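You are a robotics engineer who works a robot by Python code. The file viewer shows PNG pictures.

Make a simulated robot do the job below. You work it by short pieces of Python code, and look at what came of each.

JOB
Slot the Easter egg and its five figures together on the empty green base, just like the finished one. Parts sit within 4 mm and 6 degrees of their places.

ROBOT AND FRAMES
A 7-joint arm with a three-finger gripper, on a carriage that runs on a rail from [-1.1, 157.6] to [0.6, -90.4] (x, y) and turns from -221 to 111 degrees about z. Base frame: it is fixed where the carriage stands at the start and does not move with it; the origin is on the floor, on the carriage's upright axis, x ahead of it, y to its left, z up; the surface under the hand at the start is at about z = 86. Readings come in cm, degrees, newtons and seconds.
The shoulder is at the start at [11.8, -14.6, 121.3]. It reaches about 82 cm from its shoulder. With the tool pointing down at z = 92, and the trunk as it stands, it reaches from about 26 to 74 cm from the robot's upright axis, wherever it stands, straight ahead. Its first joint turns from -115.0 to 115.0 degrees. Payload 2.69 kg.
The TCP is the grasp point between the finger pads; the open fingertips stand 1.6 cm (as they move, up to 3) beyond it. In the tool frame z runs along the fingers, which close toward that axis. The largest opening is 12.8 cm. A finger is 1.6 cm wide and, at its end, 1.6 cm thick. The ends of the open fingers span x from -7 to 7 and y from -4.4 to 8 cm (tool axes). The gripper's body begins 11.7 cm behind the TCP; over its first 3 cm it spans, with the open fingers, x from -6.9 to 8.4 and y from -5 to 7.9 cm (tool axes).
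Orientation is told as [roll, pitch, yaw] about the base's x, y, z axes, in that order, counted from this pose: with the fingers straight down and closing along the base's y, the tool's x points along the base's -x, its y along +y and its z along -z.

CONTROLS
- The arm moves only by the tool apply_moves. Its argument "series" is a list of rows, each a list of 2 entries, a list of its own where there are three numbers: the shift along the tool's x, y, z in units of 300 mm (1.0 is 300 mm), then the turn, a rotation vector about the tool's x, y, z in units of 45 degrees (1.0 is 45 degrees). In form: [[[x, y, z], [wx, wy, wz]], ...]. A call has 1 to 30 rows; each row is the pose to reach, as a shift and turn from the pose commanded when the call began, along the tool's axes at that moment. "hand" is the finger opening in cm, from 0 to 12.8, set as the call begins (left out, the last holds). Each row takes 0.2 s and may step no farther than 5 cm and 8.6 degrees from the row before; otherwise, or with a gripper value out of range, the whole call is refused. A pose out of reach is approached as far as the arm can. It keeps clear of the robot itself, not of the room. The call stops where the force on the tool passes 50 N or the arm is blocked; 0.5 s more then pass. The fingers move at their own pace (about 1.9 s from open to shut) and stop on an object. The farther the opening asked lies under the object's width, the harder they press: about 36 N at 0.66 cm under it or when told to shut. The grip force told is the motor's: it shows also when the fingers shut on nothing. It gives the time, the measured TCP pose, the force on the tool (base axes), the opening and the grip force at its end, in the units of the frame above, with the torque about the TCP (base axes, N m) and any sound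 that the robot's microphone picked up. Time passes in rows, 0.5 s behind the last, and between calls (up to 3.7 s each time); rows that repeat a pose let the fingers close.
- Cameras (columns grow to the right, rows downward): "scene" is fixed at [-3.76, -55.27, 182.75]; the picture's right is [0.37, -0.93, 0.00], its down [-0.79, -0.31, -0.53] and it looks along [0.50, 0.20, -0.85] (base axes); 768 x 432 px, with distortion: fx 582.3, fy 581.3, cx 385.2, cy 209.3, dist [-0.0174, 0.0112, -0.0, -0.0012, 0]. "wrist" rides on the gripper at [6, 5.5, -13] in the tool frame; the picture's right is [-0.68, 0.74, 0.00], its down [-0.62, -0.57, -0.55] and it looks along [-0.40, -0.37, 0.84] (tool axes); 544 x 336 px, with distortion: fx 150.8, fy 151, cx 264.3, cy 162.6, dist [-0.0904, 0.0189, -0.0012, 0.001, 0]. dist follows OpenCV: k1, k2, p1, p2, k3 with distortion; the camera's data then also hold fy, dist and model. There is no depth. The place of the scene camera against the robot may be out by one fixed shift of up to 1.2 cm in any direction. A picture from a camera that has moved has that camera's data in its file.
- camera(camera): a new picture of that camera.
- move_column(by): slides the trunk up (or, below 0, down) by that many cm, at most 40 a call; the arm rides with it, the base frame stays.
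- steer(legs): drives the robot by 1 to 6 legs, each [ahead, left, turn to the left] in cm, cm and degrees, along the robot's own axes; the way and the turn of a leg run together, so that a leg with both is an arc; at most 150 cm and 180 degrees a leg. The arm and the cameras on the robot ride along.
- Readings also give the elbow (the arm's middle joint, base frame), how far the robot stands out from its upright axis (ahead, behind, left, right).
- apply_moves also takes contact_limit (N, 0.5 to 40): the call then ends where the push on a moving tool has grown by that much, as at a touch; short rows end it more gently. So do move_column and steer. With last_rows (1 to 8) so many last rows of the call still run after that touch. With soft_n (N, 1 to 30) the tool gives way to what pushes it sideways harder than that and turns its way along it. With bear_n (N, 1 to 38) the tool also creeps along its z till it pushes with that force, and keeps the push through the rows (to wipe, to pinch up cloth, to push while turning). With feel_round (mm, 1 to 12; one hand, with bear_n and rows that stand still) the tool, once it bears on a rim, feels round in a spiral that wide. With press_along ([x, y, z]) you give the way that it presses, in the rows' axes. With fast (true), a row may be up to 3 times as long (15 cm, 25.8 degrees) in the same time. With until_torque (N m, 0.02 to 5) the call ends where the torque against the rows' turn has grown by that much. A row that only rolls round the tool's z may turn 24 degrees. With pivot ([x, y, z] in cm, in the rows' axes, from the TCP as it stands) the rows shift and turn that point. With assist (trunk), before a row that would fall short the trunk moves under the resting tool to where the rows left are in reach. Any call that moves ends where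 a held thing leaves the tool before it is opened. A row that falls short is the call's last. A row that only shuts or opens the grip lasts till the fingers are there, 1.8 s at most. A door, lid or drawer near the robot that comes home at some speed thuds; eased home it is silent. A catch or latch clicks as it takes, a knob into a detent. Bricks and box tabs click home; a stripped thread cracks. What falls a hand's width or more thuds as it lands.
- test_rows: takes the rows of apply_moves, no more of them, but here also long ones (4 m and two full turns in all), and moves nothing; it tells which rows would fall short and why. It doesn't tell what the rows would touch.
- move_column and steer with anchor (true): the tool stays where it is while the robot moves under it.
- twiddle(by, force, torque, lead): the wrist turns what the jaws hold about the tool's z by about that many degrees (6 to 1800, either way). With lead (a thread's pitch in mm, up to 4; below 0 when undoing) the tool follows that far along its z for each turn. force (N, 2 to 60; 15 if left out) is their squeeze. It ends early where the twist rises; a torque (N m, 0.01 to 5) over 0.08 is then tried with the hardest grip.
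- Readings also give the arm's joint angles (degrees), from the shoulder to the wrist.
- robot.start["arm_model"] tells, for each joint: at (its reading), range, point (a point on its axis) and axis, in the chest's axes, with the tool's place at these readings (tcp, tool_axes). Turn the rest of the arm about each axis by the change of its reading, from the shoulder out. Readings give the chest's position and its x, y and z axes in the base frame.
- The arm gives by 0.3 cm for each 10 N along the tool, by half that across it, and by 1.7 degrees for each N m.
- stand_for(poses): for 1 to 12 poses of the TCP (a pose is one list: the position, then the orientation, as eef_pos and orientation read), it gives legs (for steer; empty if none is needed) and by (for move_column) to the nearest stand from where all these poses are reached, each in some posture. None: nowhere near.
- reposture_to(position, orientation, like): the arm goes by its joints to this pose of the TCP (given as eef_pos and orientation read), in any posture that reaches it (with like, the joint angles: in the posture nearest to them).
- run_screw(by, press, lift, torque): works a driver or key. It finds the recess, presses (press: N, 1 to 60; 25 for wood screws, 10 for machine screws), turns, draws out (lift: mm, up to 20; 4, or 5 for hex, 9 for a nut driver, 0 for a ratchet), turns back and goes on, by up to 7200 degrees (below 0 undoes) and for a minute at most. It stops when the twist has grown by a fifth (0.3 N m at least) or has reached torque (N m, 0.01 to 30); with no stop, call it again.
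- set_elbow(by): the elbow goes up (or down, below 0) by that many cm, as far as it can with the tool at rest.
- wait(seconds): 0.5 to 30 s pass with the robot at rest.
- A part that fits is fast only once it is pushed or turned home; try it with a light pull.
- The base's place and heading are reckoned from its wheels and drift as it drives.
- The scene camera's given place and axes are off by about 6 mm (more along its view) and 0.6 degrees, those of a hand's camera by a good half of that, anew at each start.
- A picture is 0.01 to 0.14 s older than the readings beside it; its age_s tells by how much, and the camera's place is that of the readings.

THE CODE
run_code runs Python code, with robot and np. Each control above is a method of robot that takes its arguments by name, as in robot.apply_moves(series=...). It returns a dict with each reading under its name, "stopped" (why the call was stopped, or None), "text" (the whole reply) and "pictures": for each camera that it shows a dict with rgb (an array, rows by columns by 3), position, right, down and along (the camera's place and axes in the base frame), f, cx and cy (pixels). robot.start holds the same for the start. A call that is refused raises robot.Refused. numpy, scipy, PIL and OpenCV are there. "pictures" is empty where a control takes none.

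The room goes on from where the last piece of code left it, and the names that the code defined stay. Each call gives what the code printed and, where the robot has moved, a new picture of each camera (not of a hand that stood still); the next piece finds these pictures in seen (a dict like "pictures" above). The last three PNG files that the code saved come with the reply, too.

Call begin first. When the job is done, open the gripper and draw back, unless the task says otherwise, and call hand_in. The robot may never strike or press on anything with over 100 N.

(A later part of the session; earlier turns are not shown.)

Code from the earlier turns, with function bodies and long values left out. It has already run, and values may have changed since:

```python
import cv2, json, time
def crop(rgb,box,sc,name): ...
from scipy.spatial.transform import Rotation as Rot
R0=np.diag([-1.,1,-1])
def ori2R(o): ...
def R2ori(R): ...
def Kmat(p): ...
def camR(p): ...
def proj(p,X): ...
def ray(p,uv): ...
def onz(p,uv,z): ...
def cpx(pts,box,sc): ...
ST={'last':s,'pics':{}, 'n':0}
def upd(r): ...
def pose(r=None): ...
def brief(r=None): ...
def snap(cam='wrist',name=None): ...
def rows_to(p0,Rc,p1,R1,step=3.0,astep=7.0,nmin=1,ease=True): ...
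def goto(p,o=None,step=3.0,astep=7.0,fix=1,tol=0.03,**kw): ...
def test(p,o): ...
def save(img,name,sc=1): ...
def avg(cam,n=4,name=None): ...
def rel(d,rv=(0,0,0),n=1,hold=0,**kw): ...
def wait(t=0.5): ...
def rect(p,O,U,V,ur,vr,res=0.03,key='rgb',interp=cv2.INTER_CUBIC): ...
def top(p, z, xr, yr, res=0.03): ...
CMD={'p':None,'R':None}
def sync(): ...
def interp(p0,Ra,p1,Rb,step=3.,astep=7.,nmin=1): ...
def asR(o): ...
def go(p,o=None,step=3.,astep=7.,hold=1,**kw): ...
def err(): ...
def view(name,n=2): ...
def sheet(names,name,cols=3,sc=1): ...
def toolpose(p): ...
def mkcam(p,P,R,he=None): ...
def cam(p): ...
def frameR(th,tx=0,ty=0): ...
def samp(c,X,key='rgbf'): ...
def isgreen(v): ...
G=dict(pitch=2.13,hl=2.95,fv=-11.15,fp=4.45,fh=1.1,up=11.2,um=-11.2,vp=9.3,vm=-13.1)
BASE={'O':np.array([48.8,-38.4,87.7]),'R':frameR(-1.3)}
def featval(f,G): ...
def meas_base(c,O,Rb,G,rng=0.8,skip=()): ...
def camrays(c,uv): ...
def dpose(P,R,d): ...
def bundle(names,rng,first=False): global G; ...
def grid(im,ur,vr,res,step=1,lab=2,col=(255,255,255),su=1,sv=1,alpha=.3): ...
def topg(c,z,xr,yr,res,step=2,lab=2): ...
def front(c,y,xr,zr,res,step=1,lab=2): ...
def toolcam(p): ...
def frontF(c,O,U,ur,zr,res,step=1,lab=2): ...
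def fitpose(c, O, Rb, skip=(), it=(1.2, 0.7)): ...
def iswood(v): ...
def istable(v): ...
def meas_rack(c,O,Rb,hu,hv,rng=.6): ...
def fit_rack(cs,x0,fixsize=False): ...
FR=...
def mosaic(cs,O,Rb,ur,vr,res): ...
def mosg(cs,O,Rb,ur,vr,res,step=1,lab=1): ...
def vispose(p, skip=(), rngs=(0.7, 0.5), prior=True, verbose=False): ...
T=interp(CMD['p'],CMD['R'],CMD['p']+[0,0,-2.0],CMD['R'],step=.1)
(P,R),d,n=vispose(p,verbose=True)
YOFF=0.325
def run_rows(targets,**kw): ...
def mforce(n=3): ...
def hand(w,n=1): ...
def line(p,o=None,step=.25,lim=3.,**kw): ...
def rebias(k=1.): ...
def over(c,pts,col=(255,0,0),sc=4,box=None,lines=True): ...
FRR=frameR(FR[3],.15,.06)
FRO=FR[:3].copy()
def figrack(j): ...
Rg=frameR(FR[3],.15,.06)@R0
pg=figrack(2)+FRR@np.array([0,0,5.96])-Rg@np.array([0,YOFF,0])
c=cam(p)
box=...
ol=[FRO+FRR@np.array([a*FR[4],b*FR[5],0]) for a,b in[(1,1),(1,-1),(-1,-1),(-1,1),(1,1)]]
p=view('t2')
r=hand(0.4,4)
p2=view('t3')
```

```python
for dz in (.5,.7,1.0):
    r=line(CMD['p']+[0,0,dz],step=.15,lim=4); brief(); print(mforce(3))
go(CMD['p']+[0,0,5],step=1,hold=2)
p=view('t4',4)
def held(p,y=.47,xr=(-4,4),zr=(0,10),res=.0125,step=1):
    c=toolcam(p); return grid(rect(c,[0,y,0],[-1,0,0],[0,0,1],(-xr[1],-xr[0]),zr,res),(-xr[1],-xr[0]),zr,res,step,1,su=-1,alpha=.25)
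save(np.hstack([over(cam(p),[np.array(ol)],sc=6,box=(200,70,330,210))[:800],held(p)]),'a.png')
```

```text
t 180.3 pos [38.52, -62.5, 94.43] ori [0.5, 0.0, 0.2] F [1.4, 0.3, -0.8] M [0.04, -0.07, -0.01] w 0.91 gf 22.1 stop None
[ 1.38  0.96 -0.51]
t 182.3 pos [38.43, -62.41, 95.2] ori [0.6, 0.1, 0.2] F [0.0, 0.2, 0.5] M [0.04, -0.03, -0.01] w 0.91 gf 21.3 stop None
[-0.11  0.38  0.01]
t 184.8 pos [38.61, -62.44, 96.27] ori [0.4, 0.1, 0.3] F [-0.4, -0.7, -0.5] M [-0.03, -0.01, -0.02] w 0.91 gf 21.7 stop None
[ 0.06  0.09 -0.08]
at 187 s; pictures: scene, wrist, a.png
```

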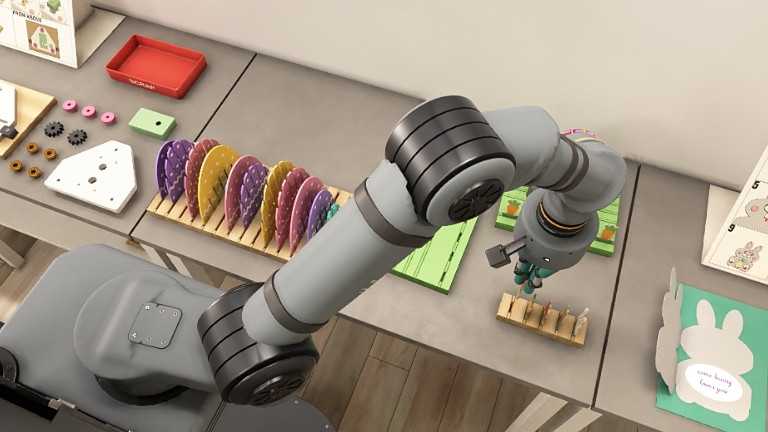

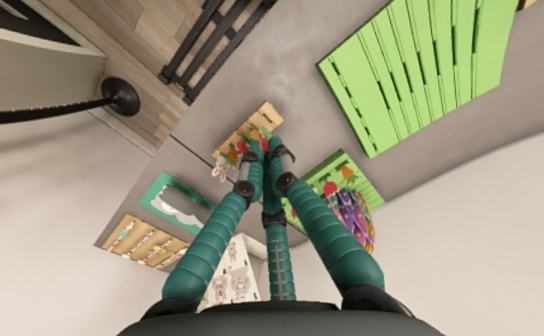

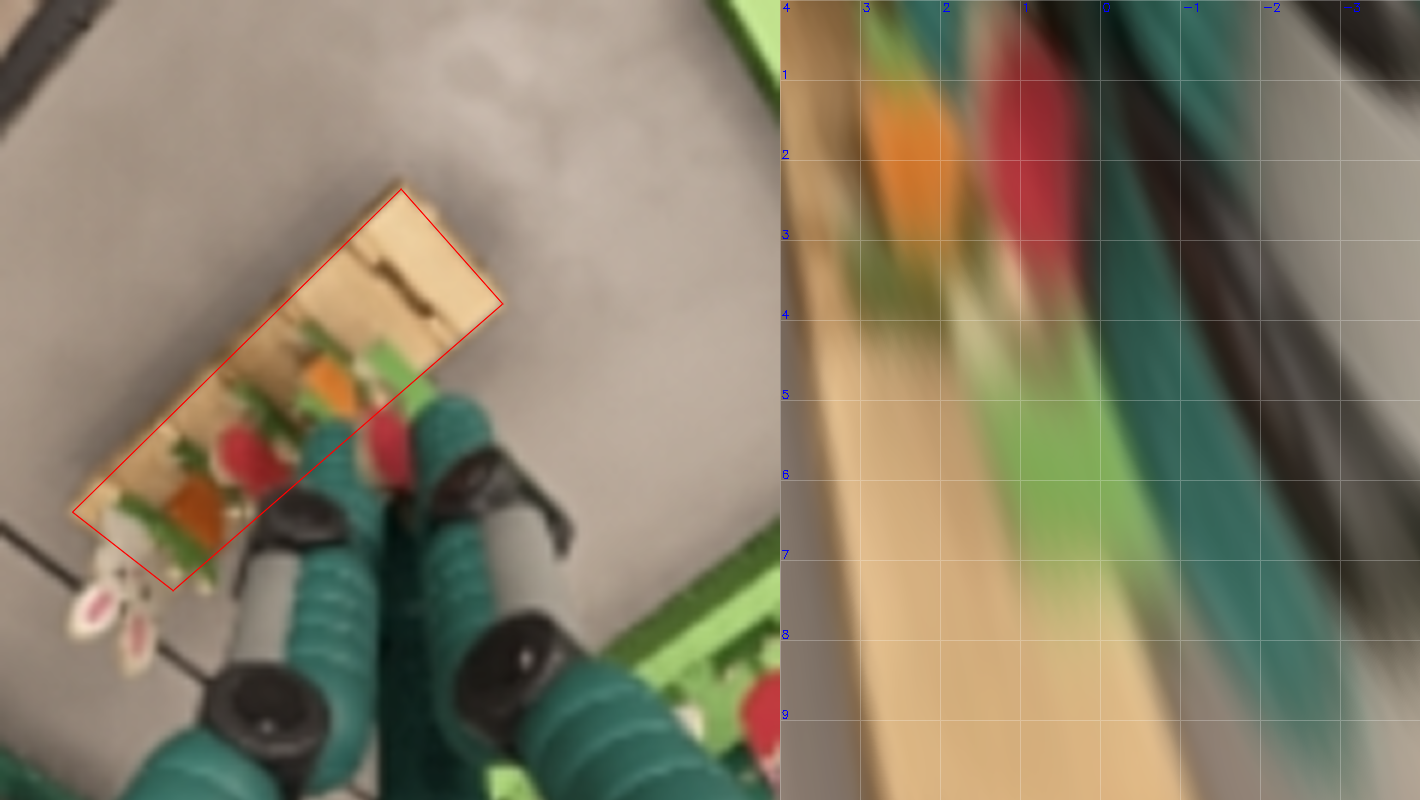

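```python
def perr(P,R,Pt,Rt,tb):
    return (P+R@tb)-(Pt+Rt@tb), Rot.from_matrix(R@Rt.T).as_rotvec(degrees=True)
def servo(Pt,Rt,tb,skip=(),up=1.2,tol=(.04,.04),n=7,est=None):
    est=est or (lambda p: vispose(p,skip)[0])
    cp=np.zeros(3); cr=np.zeros(3)
    for it in range(n):
        Rc=Rot.from_rotvec(cr,degrees=True).as_matrix()@Rt; Pc=Pt+Rt@tb+cp-Rc@tb
        go(Pc+[0,0,up],Rc,hold=0,step=2); go(Pc,Rc,step=.4,hold=2)
        p=snap(); P,R=est(p); e,a=perr(P,R,Pt,Rt,tb); eb=Rt.T@e
        print(' servo',it,'tool-axes err',eb,a)
        if abs(eb[0])<tol[0] and abs(eb[1])<tol[1] and np.abs(a).max()<.3: break
        g=1 if it==0 else .55
        cp-=g*e; cr-=g*a
    ST['sv']=p
    return p,e
def bpt(u,v,z=0): return BASE['O']+BASE['R']@np.array([u,v,z])
tb=np.array([.07,.35,7.3]); Rt=BASE['R']@R0
S=bpt(G['fp'],G['fv']); Pt=S+[0,0,.5]-Rt@tb
go(Pt+[0,0,5],Rt,hold=0)
p,e=servo(Pt,Rt,tb)
c=cam(p)
def slotbox(u,v,hl,hw=.21): return np.array([bpt(u+a*hl,v+b*hw) for a,b in[(1,1),(1,-1),(-1,-1),(-1,1),(1,1)]])
def toolbox(c,tb,hl,hw=.15): 
    P,R=c['tool']; return np.array([P+R@(tb+np.array([a*hl,b*hw,0])) for a,b in[(1,1),(1,-1),(-1,-1),(-1,1),(1,1)]])
save(over(c,[slotbox(G['fp']*j,G['fv'],1.08) for j in range(-2,3)]+[toolbox(c,tb,1.)],sc=10,box=(215,85,315,175)),'a.png')
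```

```text
servo 0 tool-axes err [-0.02 -0.1   0.04] [-0.08 -0.21 -0.3 ]
 servo 1 tool-axes err [-0.01  0.13 -0.08] [0.27 0.51 0.19]
 servo 2 tool-axes err [ 0.09 -0.05 -0.03] [-0.04 -0.15  0.27]
 servo 3 tool-axes err [-0.02  0.04 -0.04] [-0.07 -0.13  0.25]
 servo 4 tool-axes err [-0.15 -0.11 -0.06] [-0.05 -0.23 -0.28]
 servo 5 tool-axes err [ 0.01  0.05 -0.01] [0.22 0.44 0.21]
 servo 6 tool-axes err [ 0.04  0.   -0.01] [-0.24  0.23 -0.31]
at 201 s; pictures: scene, wrist, a.png
```

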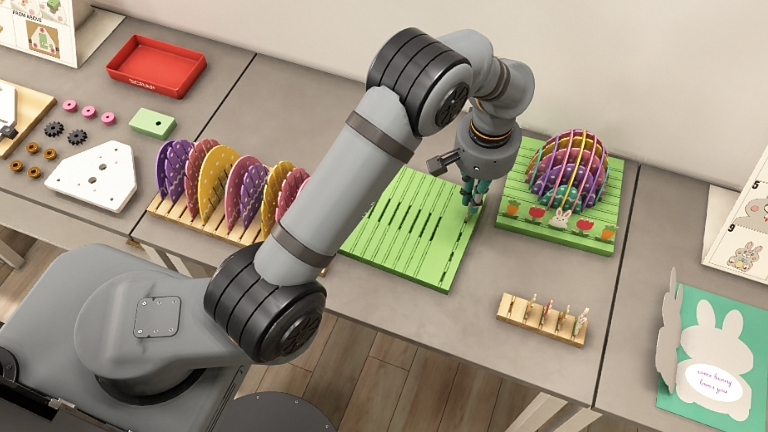

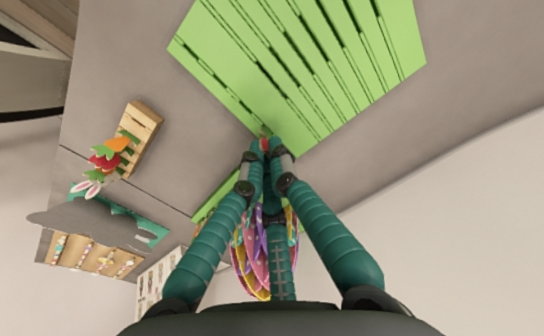

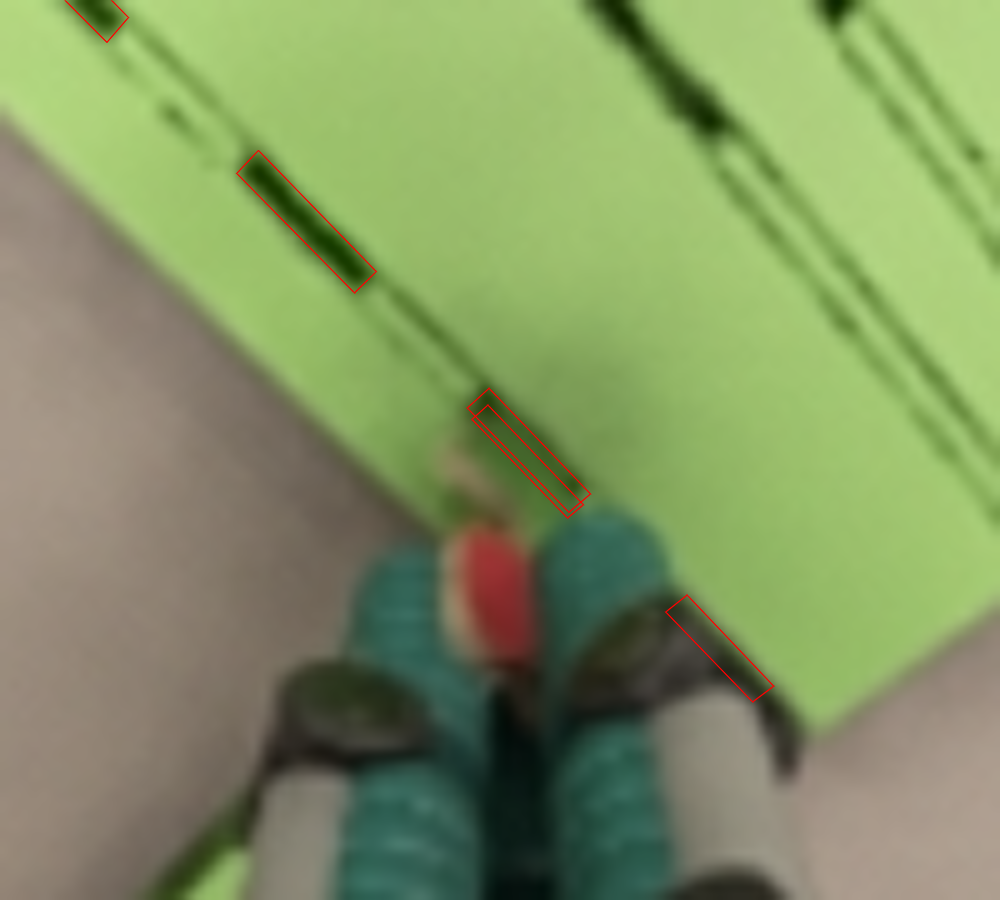

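```python
def tabpos(p,tb,skip=()):
    (P,R),d,n=vispose(p,skip); return BASE['R'].T@(P+R@tb-BASE['O'])
z0=CMD['p'][2]
r=line(CMD['p']+[0,0,-1.0],step=.1,lim=2.5); brief(); print(CMD['p'][2]-z0, mforce(3)); p=snap(); print(tabpos(p,tb))
```

```text
t 203.2 pos [52.86, -49.97, 95.21] ori [0.2, 0.2, -1.9] F [0.7, 1.8, -0.5] M [0.16, 0.0, 0.0] w 0.91 gf 21.7 stop stopped in row 7: the force on the tool changed by as much as was asked; the commanded pose now lies on the row's line, as far along as the tool got
-0.5172508390697175 [0.19 1.91 0.09]
[  4.38 -10.98  -0.13]
at 204 s; pictures: scene, wrist
```

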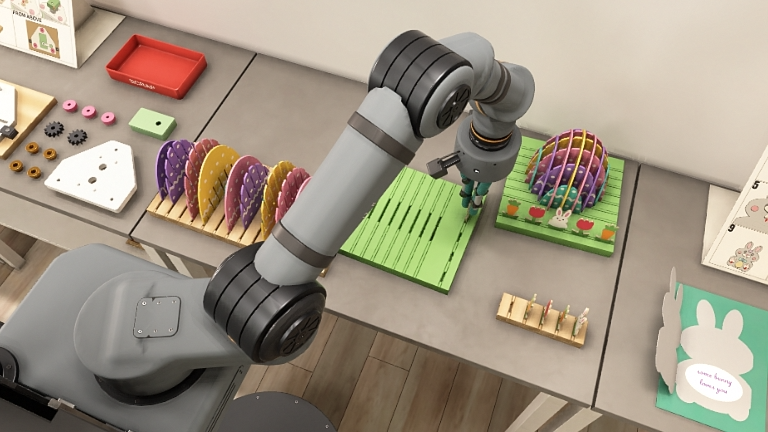

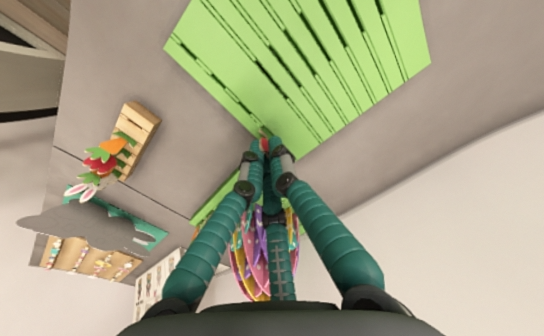

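```python
def insert(dz,step=.2,fz=3.5,gain=.025,dead=.5,maxlat=.35,verbose=True,nh=3,flat=6):
    z1=CMD['p'][2]-dz; p0=CMD['p'].copy(); F=mforce(nh)
    while True:
        Fl=F[:2]*(np.abs(F[:2])>dead); d=np.clip(gain*Fl,-.08,.08)
        q=CMD['p'].copy(); q[:2]+=d
        if np.abs(q[:2]-p0[:2]).max()>maxlat: print('lateral limit'); return 'lat',F
        if np.abs(F[:2]).max()<flat*.6: q[2]=max(z1,q[2]-step)
        r=run_rows([(q,CMD['R'])]*(nh+1)); F=np.array(r['mean force'])
        if verbose: print('  cmd',CMD['p']-p0,'z',r['eef_pos'][2],'F',F,'M',r['moment'])
        if r['stopped']: print(r['stopped']); return 'stop',F
        if F[2]>fz: return 'fz',F
        if np.abs(F[:2]).max()>flat: return 'side',F
        if CMD['p'][2]<=z1+1e-6: return 'end',F
print(insert(1.6)); p=snap(); print(tabpos(p,tb))
```

```text
cmd [ 0.    0.04 -0.2 ] z 95.03 F [0.07 1.02 0.54] M [0.06, 0.01, -0.01]
  cmd [ 0.    0.07 -0.4 ] z 94.73 F [-0.34  0.53  0.05] M [0.1, -0.04, -0.02]
  cmd [ 0.    0.08 -0.6 ] z 94.55 F [-0.61 -0.03 -0.49] M [-0.01, 0.01, -0.05]
  cmd [-0.02  0.08 -0.8 ] z 94.4 F [ 1.44 -0.44  0.5 ] M [-0.04, -0.11, -0.01]
  cmd [ 0.02  0.08 -1.  ] z 94.13 F [ 0.99 -0.2  -0.31] M [-0.02, -0.06, 0.01]
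  cmd [ 0.05  0.08 -1.2 ] z 94.13 F [0.05 0.08 0.04] M [0.02, -0.03, 0.01]
  cmd [ 0.05  0.08 -1.4 ] z 94.08 F [-0.12 -0.34  3.71] M [0.03, 0.05, -0.06]
('fz', array([-0.12, -0.34,  3.71]))
[  4.35 -10.95  -1.34]
at 211 s; pictures: scene, wrist
```

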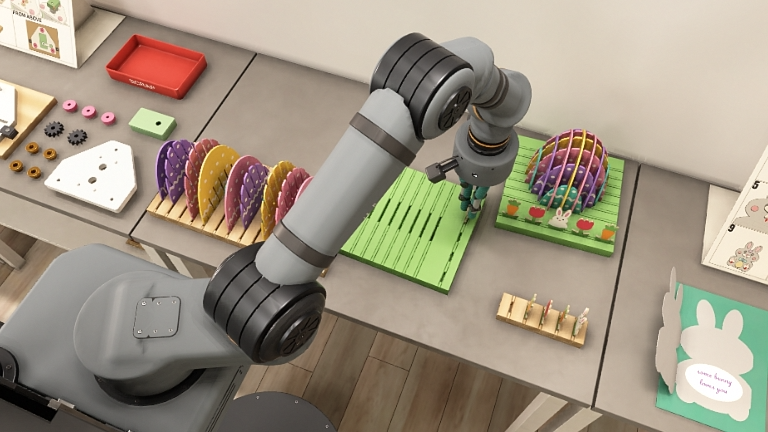

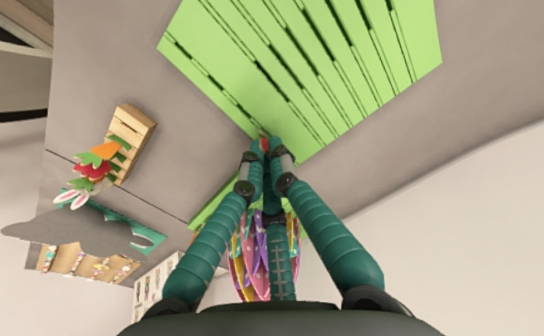

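```python
print(insert(.3,step=.1,fz=9)); print(ST['last']['text'][-250:]); p=snap(); print(tabpos(p,tb))
go(CMD['p']+[0,0,.3],hold=2); print(mforce())
hand(2.1,3); brief()
r=line(CMD['p']+[0,0,4],step=.4,lim=3); brief()
go(CMD['p']+[0,-6,3],hold=2)
p=view('t5'); print(vispose(p,verbose=True)[1])
```

```text
cmd [ 0.   0.  -0.1] z 94.08 F [-1.31 -0.82  6.84] M [-0.01, 0.08, -0.02]
  cmd [-0.03 -0.02 -0.2 ] z 94.08 F [-0.48 -0.3   9.12] M [0.0, 0.05, -0.01]
('fz', array([-0.48, -0.3 ,  9.12]))
 -140.0]
trunk travel left (down, up): [-85.1, 13.9]
robot x, y, heading: [-0.15, -20.48, -0.2]
stands out: [59.8, 21.8, 198.9, 91.3]
chest position: [0.04, -20.16, 123.39]
chest axes: [[1.0, 0.0, 0.0008], [0.0, 1.0, -0.0004], [-0.0008, 0.0004, 1.0]]
[  4.35 -10.95  -1.35]
[-0.3   0.1   0.24]
t 215.8 pos [52.9, -49.88, 94.1] ori [0.2, -0.3, -2.0] F [-0.5, 0.1, -0.4] M [-0.04, -0.03, 0.01] w 2.07 gf 0.1 stop None
t 218.3 pos [52.79, -49.68, 97.93] ori [0.2, -0.3, -2.0] F [-0.3, -0.6, -0.3] M [0.0, -0.02, 0.01] w 2.07 gf 0.0 stop None
n 71 sd 0.53 d [ 0.03  0.03  0.01 -0.04  0.07  0.03]
[ 0.03  0.03  0.01 -0.04  0.07  0.03]
at 219 s; pictures: scene, wrist
```

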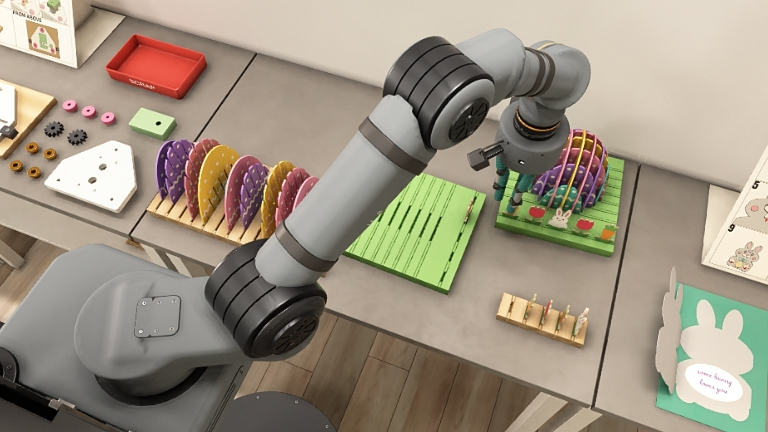

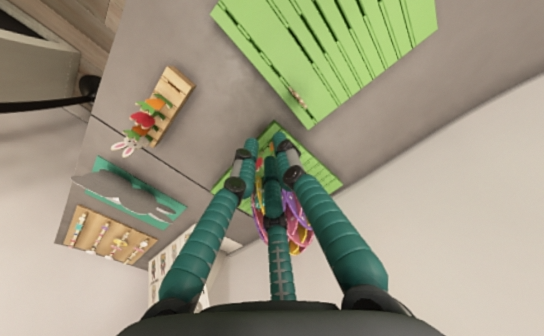

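```python
YOFF=0.31
def readpose():
    return toolpose(snap())
def approach(Pt,Rt,up=1.,n=3,tol=.06,verbose=True):
    # land on a pose from above, by readings
    cp=np.zeros(3); es=[]
    for it in range(n):
        go(Pt+cp+[0,0,up],Rt,hold=0,step=2.5); go(Pt+cp,Rt,step=.5,hold=2)
        P,R=readpose(); e=P-Pt; es.append(e-cp); a=Rot.from_matrix(R@Rt.T).as_rotvec(degrees=True)
        if verbose: print(' appr',e,a)
        if np.abs(e[:2]).max()<tol: break
        if it<n-1: cp=-np.mean(es,0)
    return cp
def pick_fig(j,h=5.96,hover=3.8,w=2.1):
    Rg=FRR@R0; S=figrack(j); pg=S+FRR@np.array([0,0,h])-Rg@np.array([0,YOFF,0])
    hand(w); go([CMD['p'][0],CMD['p'][1],max(CMD['p'][2],101)],hold=0); go([pg[0],pg[1],101.5],Rg,hold=0)
    cp=approach(pg+[0,0,hover],Rg)
    r=line(pg+cp,step=.3,lim=2.5)
    if r['stopped']: brief(); return None
    Ps=[readpose()]; hand(1.4,2); Ps.append(readpose()); hand(.4,4); F=mforce(4); Ps.append(readpose()); brief(); print('F',F)
    L=np.array([R.T@(S-P) for P,R in Ps]); print('slot in tool',L)
    tb=L.mean(0)+[0,0,1.33]
    for dz in (.5,.5,.7):
        r=line(CMD['p']+[0,0,dz],step=.15,lim=4); F=mforce(3); print(' lift',r['eef_pos'],F,r['stopped'])
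        if r['stopped']: return None
    go(CMD['p']+[0,0,7.5],step=1.5,hold=2); brief()
    return tb
tb=pick_fig(1); print(tb)
p=view('t6',3); save(np.hstack([over(cam(p),[np.array(ol)],sc=6,box=(200,70,330,210))[:800],held(p)]),'a.png')
```

```text
appr [ 0.11 -0.12 -0.07] [ 0.06 -0.17 -0.34]
 appr [-0.    0.06 -0.08] [ 0.01 -0.14 -0.27]
 appr [-0.06  0.05 -0.07] [ 0.02 -0.13 -0.27]
t 232.9 pos [38.38, -65.1, 93.86] ori [0.5, -0.2, 0.3] F [0.2, 0.8, -0.4] M [0.1, -0.06, -0.02] w 0.87 gf 25.7 stop None
F [0.63 1.35 0.27]
slot in tool [[-0.03  0.32  5.93]
 [-0.02  0.31  5.93]
 [-0.07  0.3   5.95]]
 lift [38.45, -65.03, 94.38] [ 0.28 -0.55  0.01] None
 lift [38.3, -65.13, 95.04] [ 0.22 -0.06  0.42] None
 lift [38.35, -65.07, 95.86] [ 0.1   0.1  -0.06] None
t 240.3 pos [38.35, -65.32, 103.32] ori [0.3, -0.1, 0.3] F [0.7, 0.0, 0.3] M [0.01, -0.01, -0.05] w 0.87 gf 25.6 stop None
[-0.04  0.31  7.26]
at 240 s; pictures: scene, wrist, a.png
```

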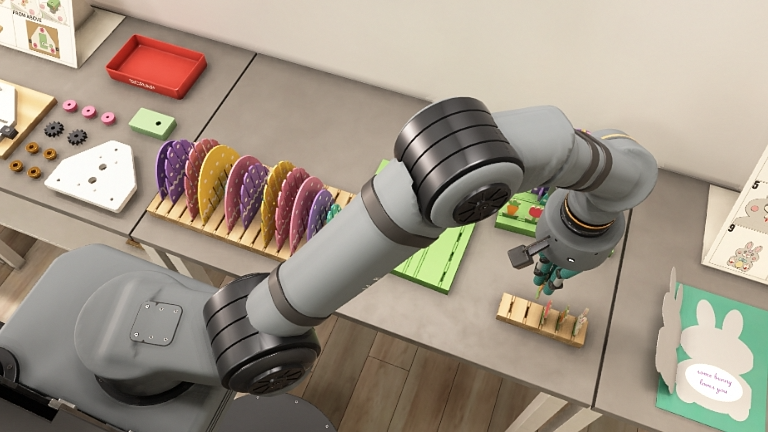

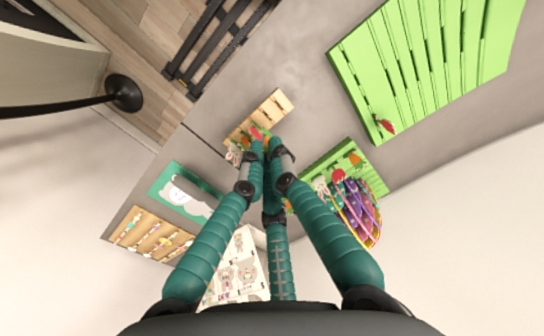

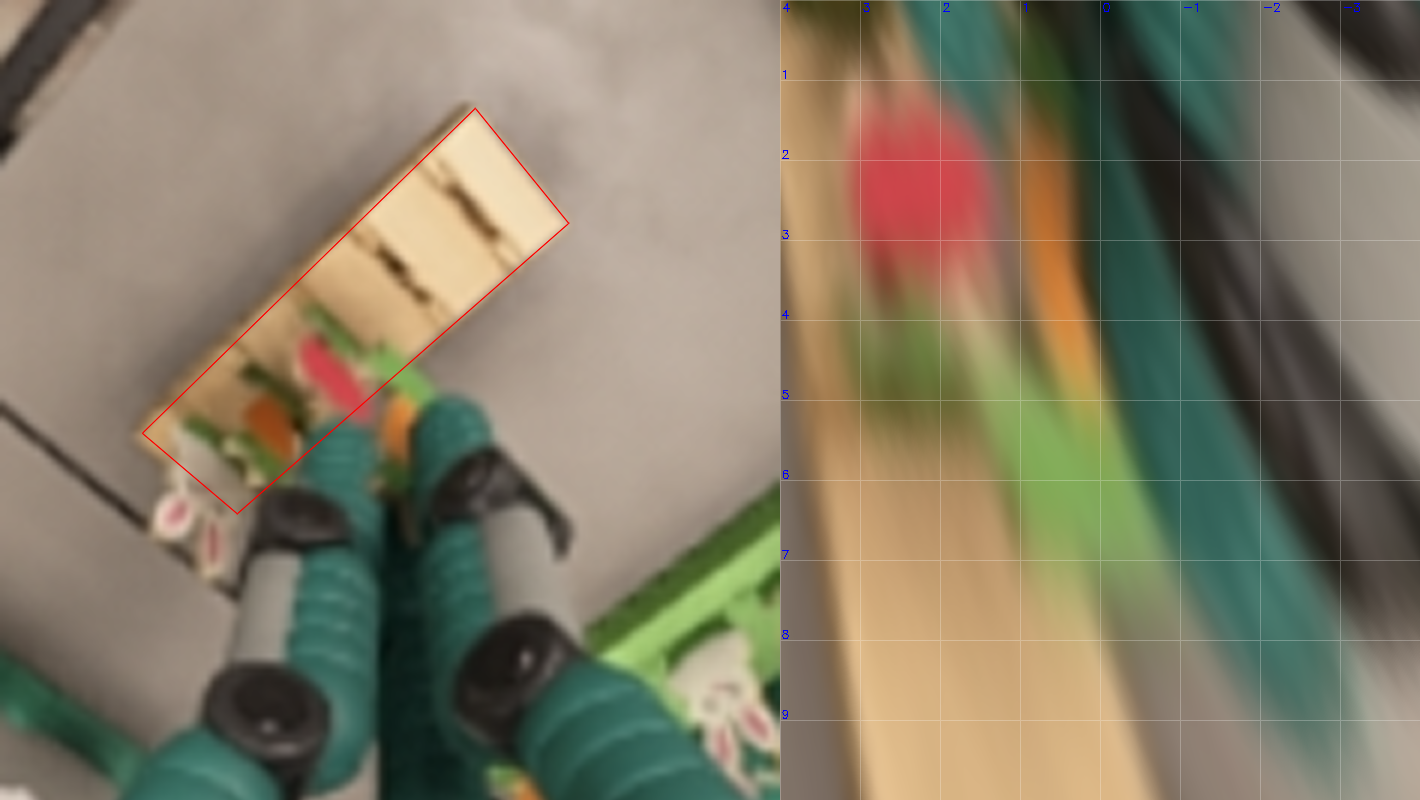

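```python
def servo(Pt,Rt,tb,skip=(),up=1.2,tol=(.05,.04),n=7,est=None,rtol=.5,off=np.zeros(3)):
    est=est or (lambda p: vispose(p,skip)[0])
    cp=np.zeros(3); cr=np.zeros(3); hist=[]
    for it in range(n):
        Rc=Rot.from_rotvec(cr,degrees=True).as_matrix()@Rt; Pc=Pt+Rt@tb+cp-Rc@tb
        go(Pc+[0,0,up],Rc,hold=0,step=2); go(Pc,Rc,step=.4,hold=2)
        p=snap(); P,R=est(p); e,a=perr(P,R,Pt,Rt,tb); eb=Rt.T@e
        print(' servo',it,'tool-axes err',eb,a)
        if abs(eb[0])<tol[0] and abs(eb[1])<tol[1] and np.abs(a).max()<rtol: break
        hist.append(e-cp)
        if np.abs(a).max()>=rtol:
            da=-.6*a*(np.abs(a)>=rtol*.8); cr+=da; hist=[]; cp-=.7*e
        else:
            w=.6**np.arange(len(hist))[::-1]; cp=-(np.array(hist)*w[:,None]).sum(0)/w.sum()
    ST['sv']=p
    return p,e
def place_fig(j,tb):
    Rt=BASE['R']@R0; S=bpt(j*G['fp'],G['fv']); Pt=S+[0,0,.45]-Rt@tb
    go([CMD['p'][0],CMD['p'][1],max(103.5,CMD['p'][2])],hold=0)
    go([Pt[0],Pt[1],103.5],Rt,hold=0)
    p,e=servo(Pt,Rt,tb)
    r=line(CMD['p']+[0,0,-.7],step=.1,lim=2.5); print(r['stopped'])
    st,F=insert(1.6,fz=4.5); L=tabpos(snap(),tb); print(st,'tab at',L-[j*G['fp'],G['fv'],0])
    return st,L
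tb[1]=.28
st,L=place_fig(2,tb)
```

```text
servo 0 tool-axes err [-0.05  0.02 -0.04] [ 0.14  0.06 -0.24]
 servo 1 tool-axes err [-0.03 -0.08  0.1 ] [ 0.18  0.07 -0.21]
 servo 2 tool-axes err [ 0.05 -0.06 -0.08] [ 0.17  0.09 -0.24]
 servo 3 tool-axes err [-0.03 -0.03  0.01] [ 0.18  0.13 -0.21]
None
  cmd [ 0.   0.  -0.2] z 94.67 F [ 0.46  0.01 -0.1 ] M [0.01, 0.01, -0.02]
  cmd [ 0.   0.  -0.4] z 94.62 F [1.16 0.53 0.23] M [0.01, -0.09, -0.02]
  cmd [ 0.03  0.01 -0.6 ] z 94.35 F [1.41 0.31 0.25] M [0.03, -0.05, -0.05]
  cmd [ 0.06  0.01 -0.8 ] z 94.31 F [0.03 0.18 0.41] M [-0.01, 0.01, 0.01]
  cmd [ 0.06  0.01 -1.  ] z 94.0 F [ 0.44  0.08 -0.14] M [0.05, 0.02, -0.03]
  cmd [ 0.06  0.01 -1.2 ] z 93.97 F [-1.28 -0.18  4.07] M [0.01, -0.02, -0.01]
  cmd [ 0.03  0.01 -1.4 ] z 93.96 F [-0.56  0.52  8.38] M [0.04, 0.08, 0.01]
fz tab at [ 0.02 -0.03 -1.26]
at 259 s; pictures: scene, wrist
```

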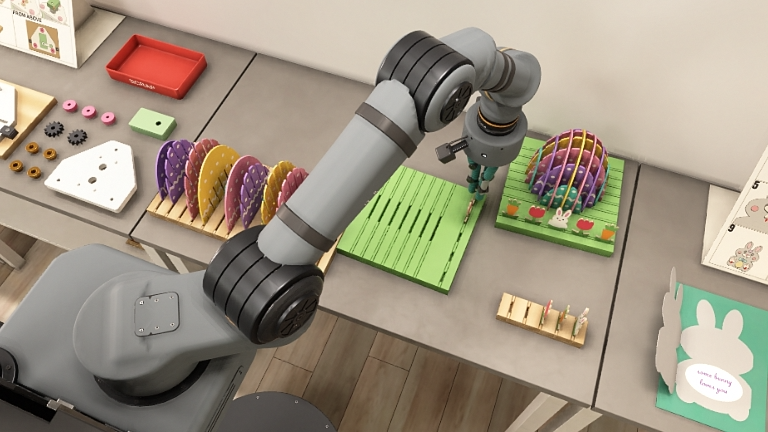

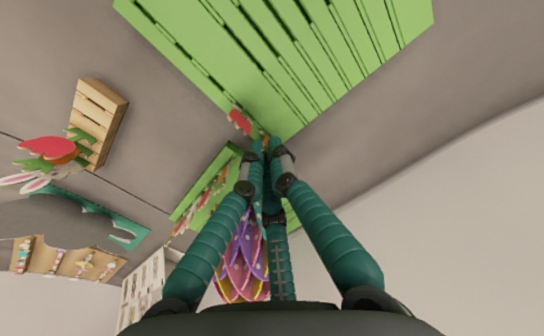

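```python
def release(w=2.0,back=.25,up=4.5):
    go(CMD['p']+[0,0,back],hold=2); F=mforce(); hand(w,3); F2=mforce()
    r=line(CMD['p']+[0,0,up],step=.4,lim=3); print('release',F,F2,r['stopped'])
release(back=.3)
tb=pick_fig(0); print(tb)
if tb is not None:
    tb[1]=.29
    st,L=place_fig(-1,tb)
```

```text
release [-0.26 -0.07  2.35] [ 0.14 -0.07  0.04] None
 appr [-0.   -0.05 -0.03] [ 0.25 -0.2  -0.18]
t 277.1 pos [38.53, -67.96, 93.78] ori [0.4, -0.1, 0.4] F [0.7, 0.1, -0.3] M [0.01, -0.02, 0.0] w 0.94 gf 22.5 stop None
F [-0.05  0.23  0.05]
slot in tool [[0.05 0.32 5.84]
 [0.06 0.32 5.85]
 [0.06 0.31 5.84]]
 lift [38.58, -67.87, 94.47] [-0.19  0.3  -0.07] None
 lift [38.66, -67.93, 94.83] [-0.93 -0.18  0.05] None
 lift [38.56, -68.04, 95.55] [ 0.03 -0.16  0.  ] None
t 284.5 pos [38.53, -68.0, 103.13] ori [0.4, -0.2, 0.4] F [-0.4, 0.4, 0.3] M [0.02, 0.0, -0.03] w 0.94 gf 22.3 stop None
[0.06 0.32 7.17]
 servo 0 tool-axes err [ 0.02 -0.06 -0.03] [0.11 0.04 0.04]
 servo 1 tool-axes err [-0.08 -0.01  0.05] [0.1  0.1  0.01]
 servo 2 tool-axes err [-0.08  0.08 -0.04] [0.13 0.07 0.05]
 servo 3 tool-axes err [ 0.01 -0.05  0.04] [0.14 0.08 0.02]
 servo 4 tool-axes err [ 0.01 -0.07 -0.04] [0.15 0.07 0.06]
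 servo 5 tool-axes err [ 0.01 -0.06  0.05] [0.16 0.07 0.03]
 servo 6 tool-axes err [0.02 0.01 0.02] [0.19 0.06 0.01]
None
  cmd [ 0.   0.  -0.2] z 94.67 F [-0.1  -0.59 -0.28] M [-0.01, -0.01, 0.0]
  cmd [ 0.   -0.01 -0.4 ] z 94.46 F [ 0.26 -1.23  0.56] M [-0.12, -0.01, 0.02]
  cmd [ 0.   -0.05 -0.6 ] z 94.29 F [ 0.43 -0.62 -0.08] M [-0.08, -0.01, -0.01]
  cmd [ 0.   -0.06 -0.8 ] z 94.13 F [-0.07 -0.13 -0.22] M [0.0, 0.02, -0.04]
  cmd [ 0.   -0.06 -1.  ] z 93.88 F [ 0.23 -0.19 -0.27] M [-0.04, -0.02, 0.04]
  cmd [ 0.   -0.06 -1.2 ] z 93.88 F [-0.59  0.12  5.53] M [0.01, 0.03, 0.02]
fz tab at [-0.06 -0.02 -1.24]
at 308 s; pictures: scene, wrist
```

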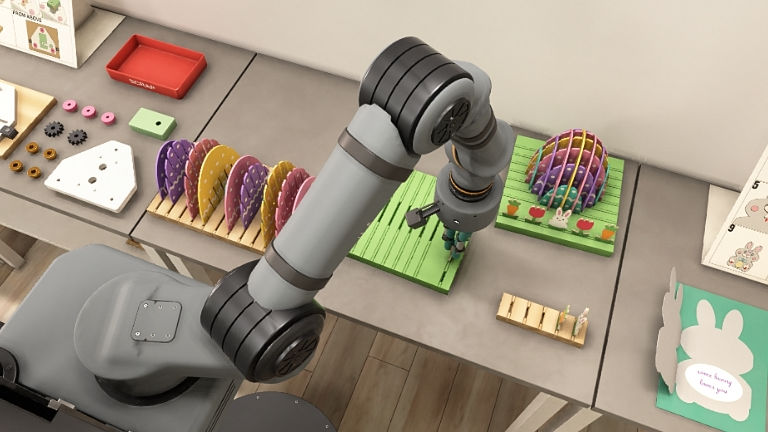

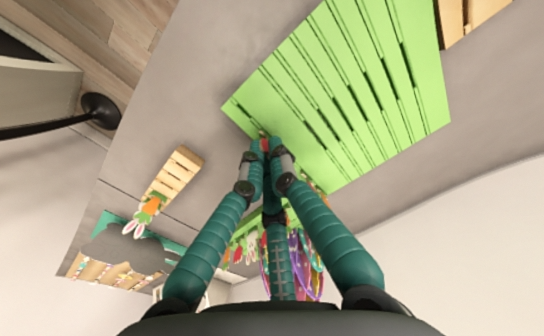

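```python
release(back=.25)
tb=pick_fig(-2,h=5.85,hover=4.9,w=1.9); print(tb)
p=view('t7',3); save(np.hstack([over(cam(p),[np.array(ol)],sc=6,box=(200,70,330,210))[:800],held(p)]),'a.png')
```

```text
release [ 0.29  0.05 -0.26] [0.05 0.23 0.24] None
 appr [-0.22 -0.03 -0.08] [ 0.28  0.   -0.17]
 appr [0.11 0.05 0.02] [ 0.32  0.03 -0.25]
 appr [ 0.14 -0.06  0.02] [ 0.31  0.02 -0.2 ]
t 328.8 pos [38.82, -73.61, 93.71] ori [0.4, 0.1, 0.4] F [-0.5, 0.5, 0.0] M [0.0, -0.01, -0.01] w 0.92 gf 24.4 stop None
F [-0.11  0.   -0.05]
slot in tool [[0.22 0.37 5.81]
 [0.23 0.36 5.81]
 [0.22 0.41 5.81]]
 lift [38.85, -73.46, 94.37] [-0.05  0.15  0.04] None
 lift [38.83, -73.61, 94.81] [0.05 0.65 0.21] None
 lift [38.69, -73.61, 95.64] [ 0.04  0.25 -0.14] None
t 336.2 pos [38.57, -73.65, 103.01] ori [0.3, 0.0, 0.4] F [-0.5, 0.0, 0.1] M [0.01, -0.01, -0.01] w 0.92 gf 24.4 stop None
[0.22 0.38 7.14]
at 336 s; pictures: scene, wrist, a.png
```

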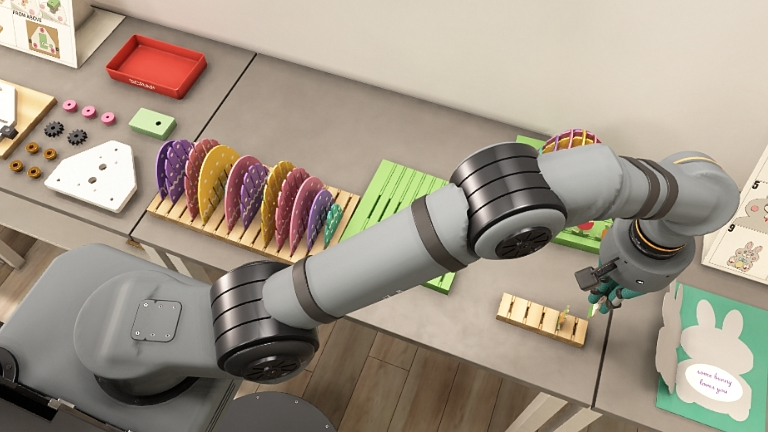

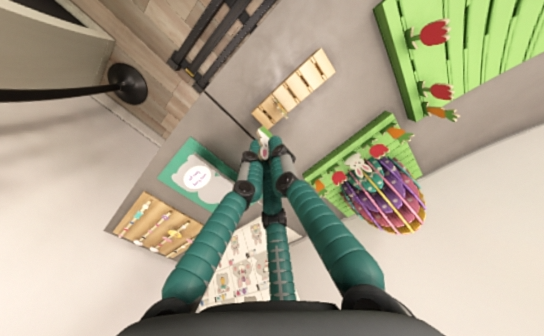

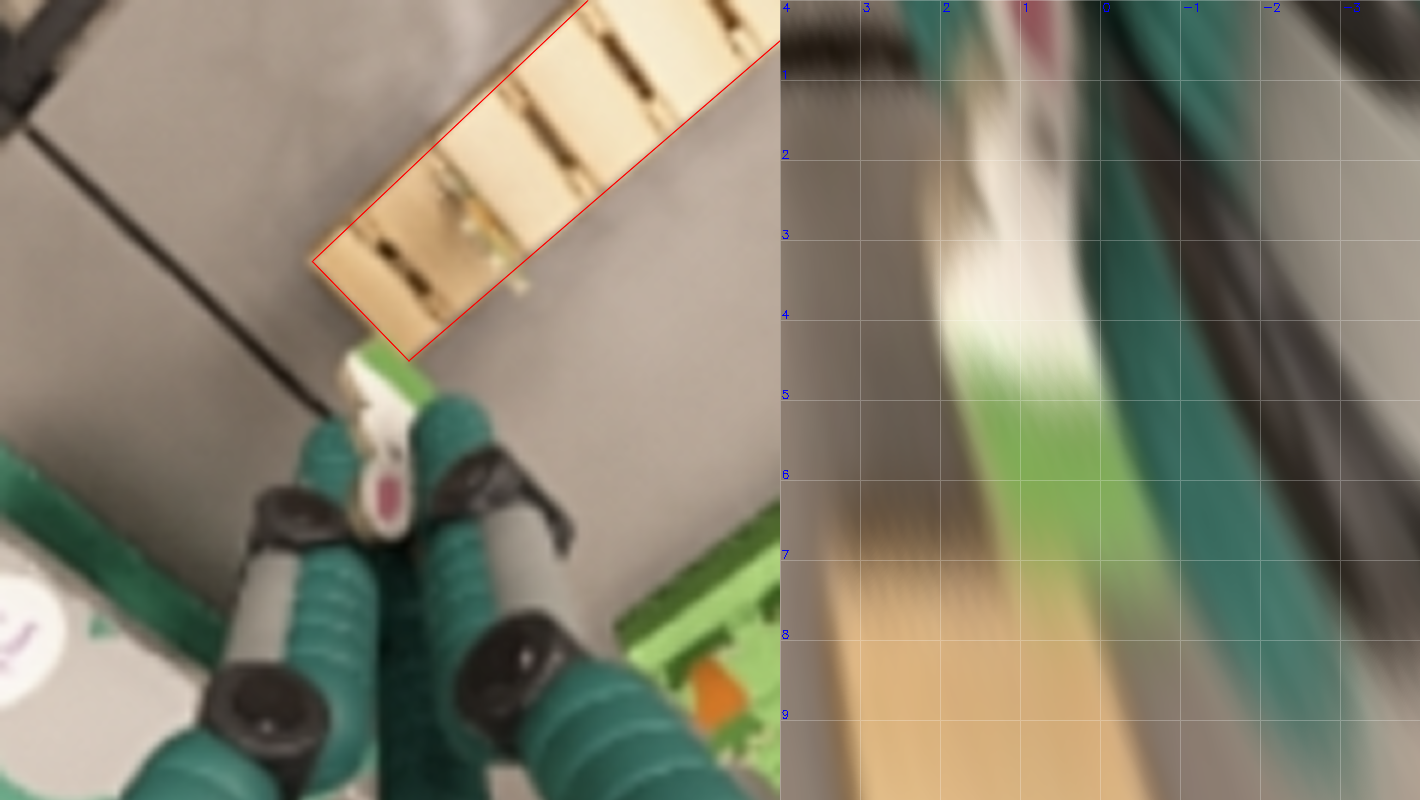

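```python
tb=np.array([.18,.31,7.16])
st,L=place_fig(0,tb)
```

```text
servo 0 tool-axes err [ 0.   -0.02  0.13] [0.29 0.32 0.02]
None
  cmd [ 0.01  0.   -0.2 ] z 94.75 F [0.16 0.01 0.19] M [0.0, -0.01, 0.0]
  cmd [ 0.01  0.   -0.4 ] z 94.58 F [0.3  0.01 0.23] M [0.01, -0.02, 0.01]
  cmd [ 0.01  0.   -0.6 ] z 94.35 F [0.04 0.31 0.19] M [0.02, -0.01, 0.02]
  cmd [ 0.01  0.   -0.8 ] z 94.06 F [ 0.01 -0.67  0.04] M [0.03, -0.02, 0.02]
  cmd [ 0.01 -0.02 -1.  ] z 93.81 F [ 0.17  0.01 -0.01] M [-0.02, -0.01, 0.01]
  cmd [ 0.01 -0.02 -1.2 ] z 93.77 F [-0.61  1.02  1.71] M [0.0, 0.01, -0.01]
  cmd [-0.    0.01 -1.4 ] z 93.77 F [-0.78  0.62  7.59] M [0.08, 0.08, -0.04]
fz tab at [ 0.03 -0.06 -1.39]
at 350 s; pictures: scene, wrist
```

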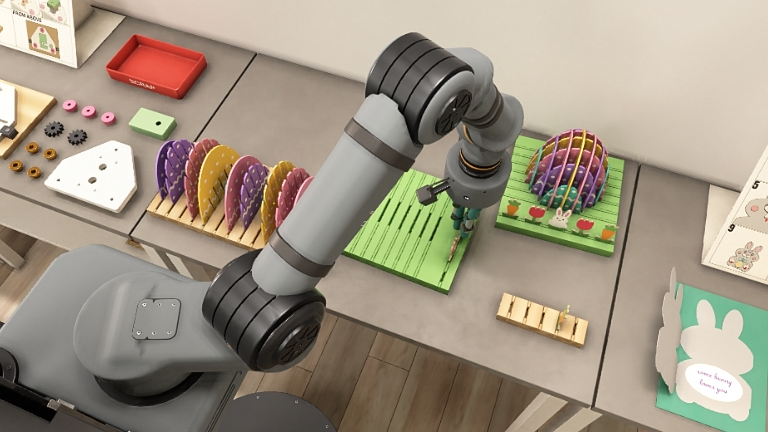

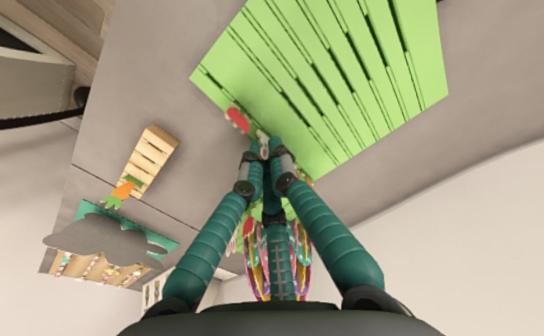

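```python
release(back=.3,up=5.5)
tb=pick_fig(-1); print(tb)
if tb is not None:
    tb[1]=.29
    st,L=place_fig(-2,tb)
```

```text
release [-0.04  0.17  0.01] [-0.06  0.13 -0.21] None
 appr [-0.02 -0.18 -0.23] [ 0.14 -0.21 -0.19]
 appr [-0.09  0.1   0.14] [ 0.12 -0.27 -0.21]
 appr [ 0.05 -0.08  0.04] [ 0.15 -0.22 -0.15]
t 370.8 pos [38.58, -70.78, 94.01] ori [0.2, -0.3, 0.4] F [-1.1, -1.0, 0.2] M [-0.01, -0.02, -0.02] w 0.87 gf 25.9 stop None
F [ 0.03  0.14 -0.08]
slot in tool [[0.12 0.33 6.1 ]
 [0.07 0.33 6.11]
 [0.07 0.38 6.1 ]]
 lift [38.53, -70.66, 94.46] [-0.93 -0.06 -0.21] None
 lift [38.58, -70.67, 95.1] [-0.27  0.07 -0.07] None
 lift [38.6, -70.71, 95.82] [-0.08 -0.07 -0.16] None
t 378.2 pos [38.65, -70.76, 103.39] ori [0.2, -0.3, 0.4] F [-0.7, -1.0, 0.0] M [0.0, 0.01, 0.02] w 0.87 gf 25.3 stop None
[0.09 0.35 7.43]
 servo 0 tool-axes err [-0.18 -0.09  0.04] [0.06 0.17 0.22]
 servo 1 tool-axes err [-0.09 -0.05  0.03] [0.09 0.18 0.24]
 servo 2 tool-axes err [-0.08  0.01  0.08] [0.1  0.19 0.26]
 servo 3 tool-axes err [0.02 0.05 0.05] [0.14 0.21 0.31]
 servo 4 tool-axes err [-0.08 -0.03 -0.04] [0.11 0.2  0.24]
 servo 5 tool-axes err [0.11 0.02 0.01] [0.07 0.12 0.29]
 servo 6 tool-axes err [ 0.03  0.02 -0.05] [0.07 0.19 0.27]
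stopped in row 7: the force on the tool changed by as much as was asked; the commanded pose now lies on the row's line, as far along as the tool got
  cmd [ 0.   0.  -0.2] z 95.37 F [ 0.81 -1.32  1.93] M [-0.13, -0.02, 0.01]
  cmd [ 0.02 -0.03 -0.4 ] z 95.33 F [ 1.45 -0.94  6.25] M [0.0, -0.04, 0.0]
fz tab at [ 0.03  0.03 -0.19]
at 398 s; pictures: scene, wrist
```

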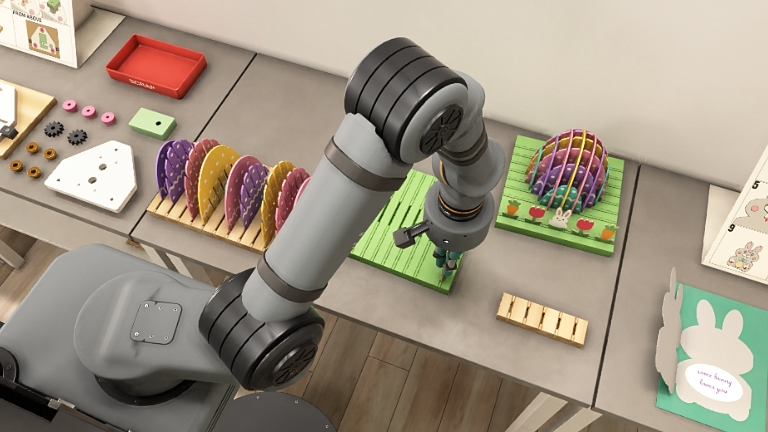

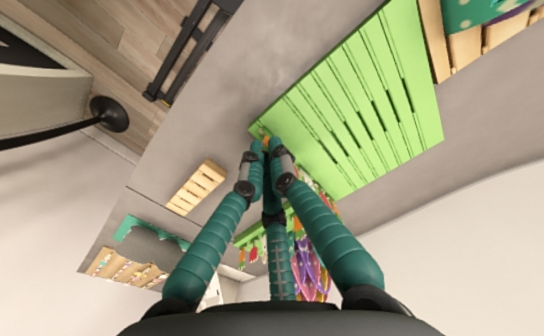

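```python
go(CMD['p']+[0,0,.3],hold=2); print(mforce())
go(CMD['p']+[.04,-.07,0],hold=2); print(mforce(), tabpos(snap(),tb)-[-2*G['fp'],G['fv'],0])
st,F=insert(1.9,fz=4.5); L=tabpos(snap(),tb); print(st,'tab at',L-[-2*G['fp'],G['fv'],0])
```

```text
[2.3  0.07 0.93]
[2.03 0.15 0.9 ] [ 0.01 -0.   -0.16]
  cmd [ 0.04  0.   -0.2 ] z 95.28 F [1.09 0.96 4.81] M [0.06, -0.02, -0.02]
fz tab at [ 0.05 -0.04 -0.18]
at 402 s; pictures: scene, wrist
```

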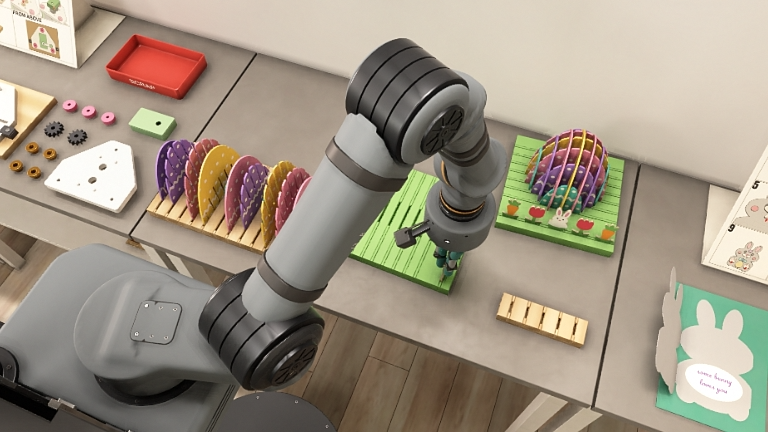

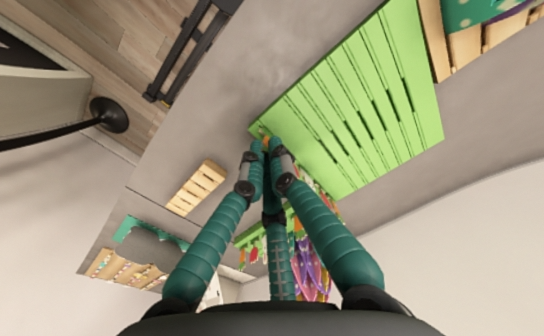

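```python
go(CMD['p']+[0,0,.7],hold=2); print(mforce())
go(CMD['p']+[.1,.02,.3],hold=1); go(CMD['p']+[0,0,-.4],step=.2,hold=2); p=snap(); print(mforce(), tabpos(p,tb)-[-2*G['fp'],G['fv'],0])
c=cam(p); save(np.hstack([over(c,[slotbox(G['fp']*j,G['fv'],1.08) for j in range(-2,3)],sc=10,box=(225,100,305,180)),held(p)]),'a.png')
st,F=insert(2.2,fz=4.); L=tabpos(snap(),tb); print(st,'tab at',L-[-2*G['fp'],G['fv'],0])
```

```text
[-0.05 -0.17  0.11]
[-0.21 -0.19 -0.2 ] [ 0.16 -0.09  0.28]
  cmd [ 0.   0.  -0.2] z 95.53 F [0.01 0.01 0.35] M [0.0, 0.06, 0.0]
  cmd [ 0.   0.  -0.4] z 95.49 F [-0.07  0.1   0.29] M [0.04, 0.02, -0.02]
  cmd [ 0.   0.  -0.6] z 95.17 F [-0.22  0.88  0.19] M [0.08, -0.01, 0.0]
  cmd [ 0.    0.02 -0.8 ] z 94.99 F [ 0.23  0.22 -0.08] M [0.03, 0.01, -0.01]
  cmd [ 0.    0.02 -1.  ] z 94.77 F [ 0.23  0.29 -0.14] M [-0.01, 0.05, 0.03]
  cmd [ 0.    0.02 -1.2 ] z 94.6 F [0.1  0.06 0.2 ] M [0.01, -0.03, 0.0]
  cmd [ 0.    0.02 -1.4 ] z 94.44 F [-0.31  0.1  -0.48] M [0.01, -0.02, 0.03]
  cmd [ 0.    0.02 -1.6 ] z 94.13 F [ 0.16  0.08 -0.15] M [0.01, 0.0, 0.05]
  cmd [ 0.    0.02 -1.8 ] z 94.06 F [-0.19  0.12  2.1 ] M [-0.01, 0.03, 0.0]
  cmd [ 0.    0.02 -2.  ] z 94.06 F [ 0.21 -0.12  7.96] M [0.01, 0.11, 0.01]
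fz tab at [ 0.12 -0.03 -1.47]
at 416 s; pictures: scene, wrist, a.png
```

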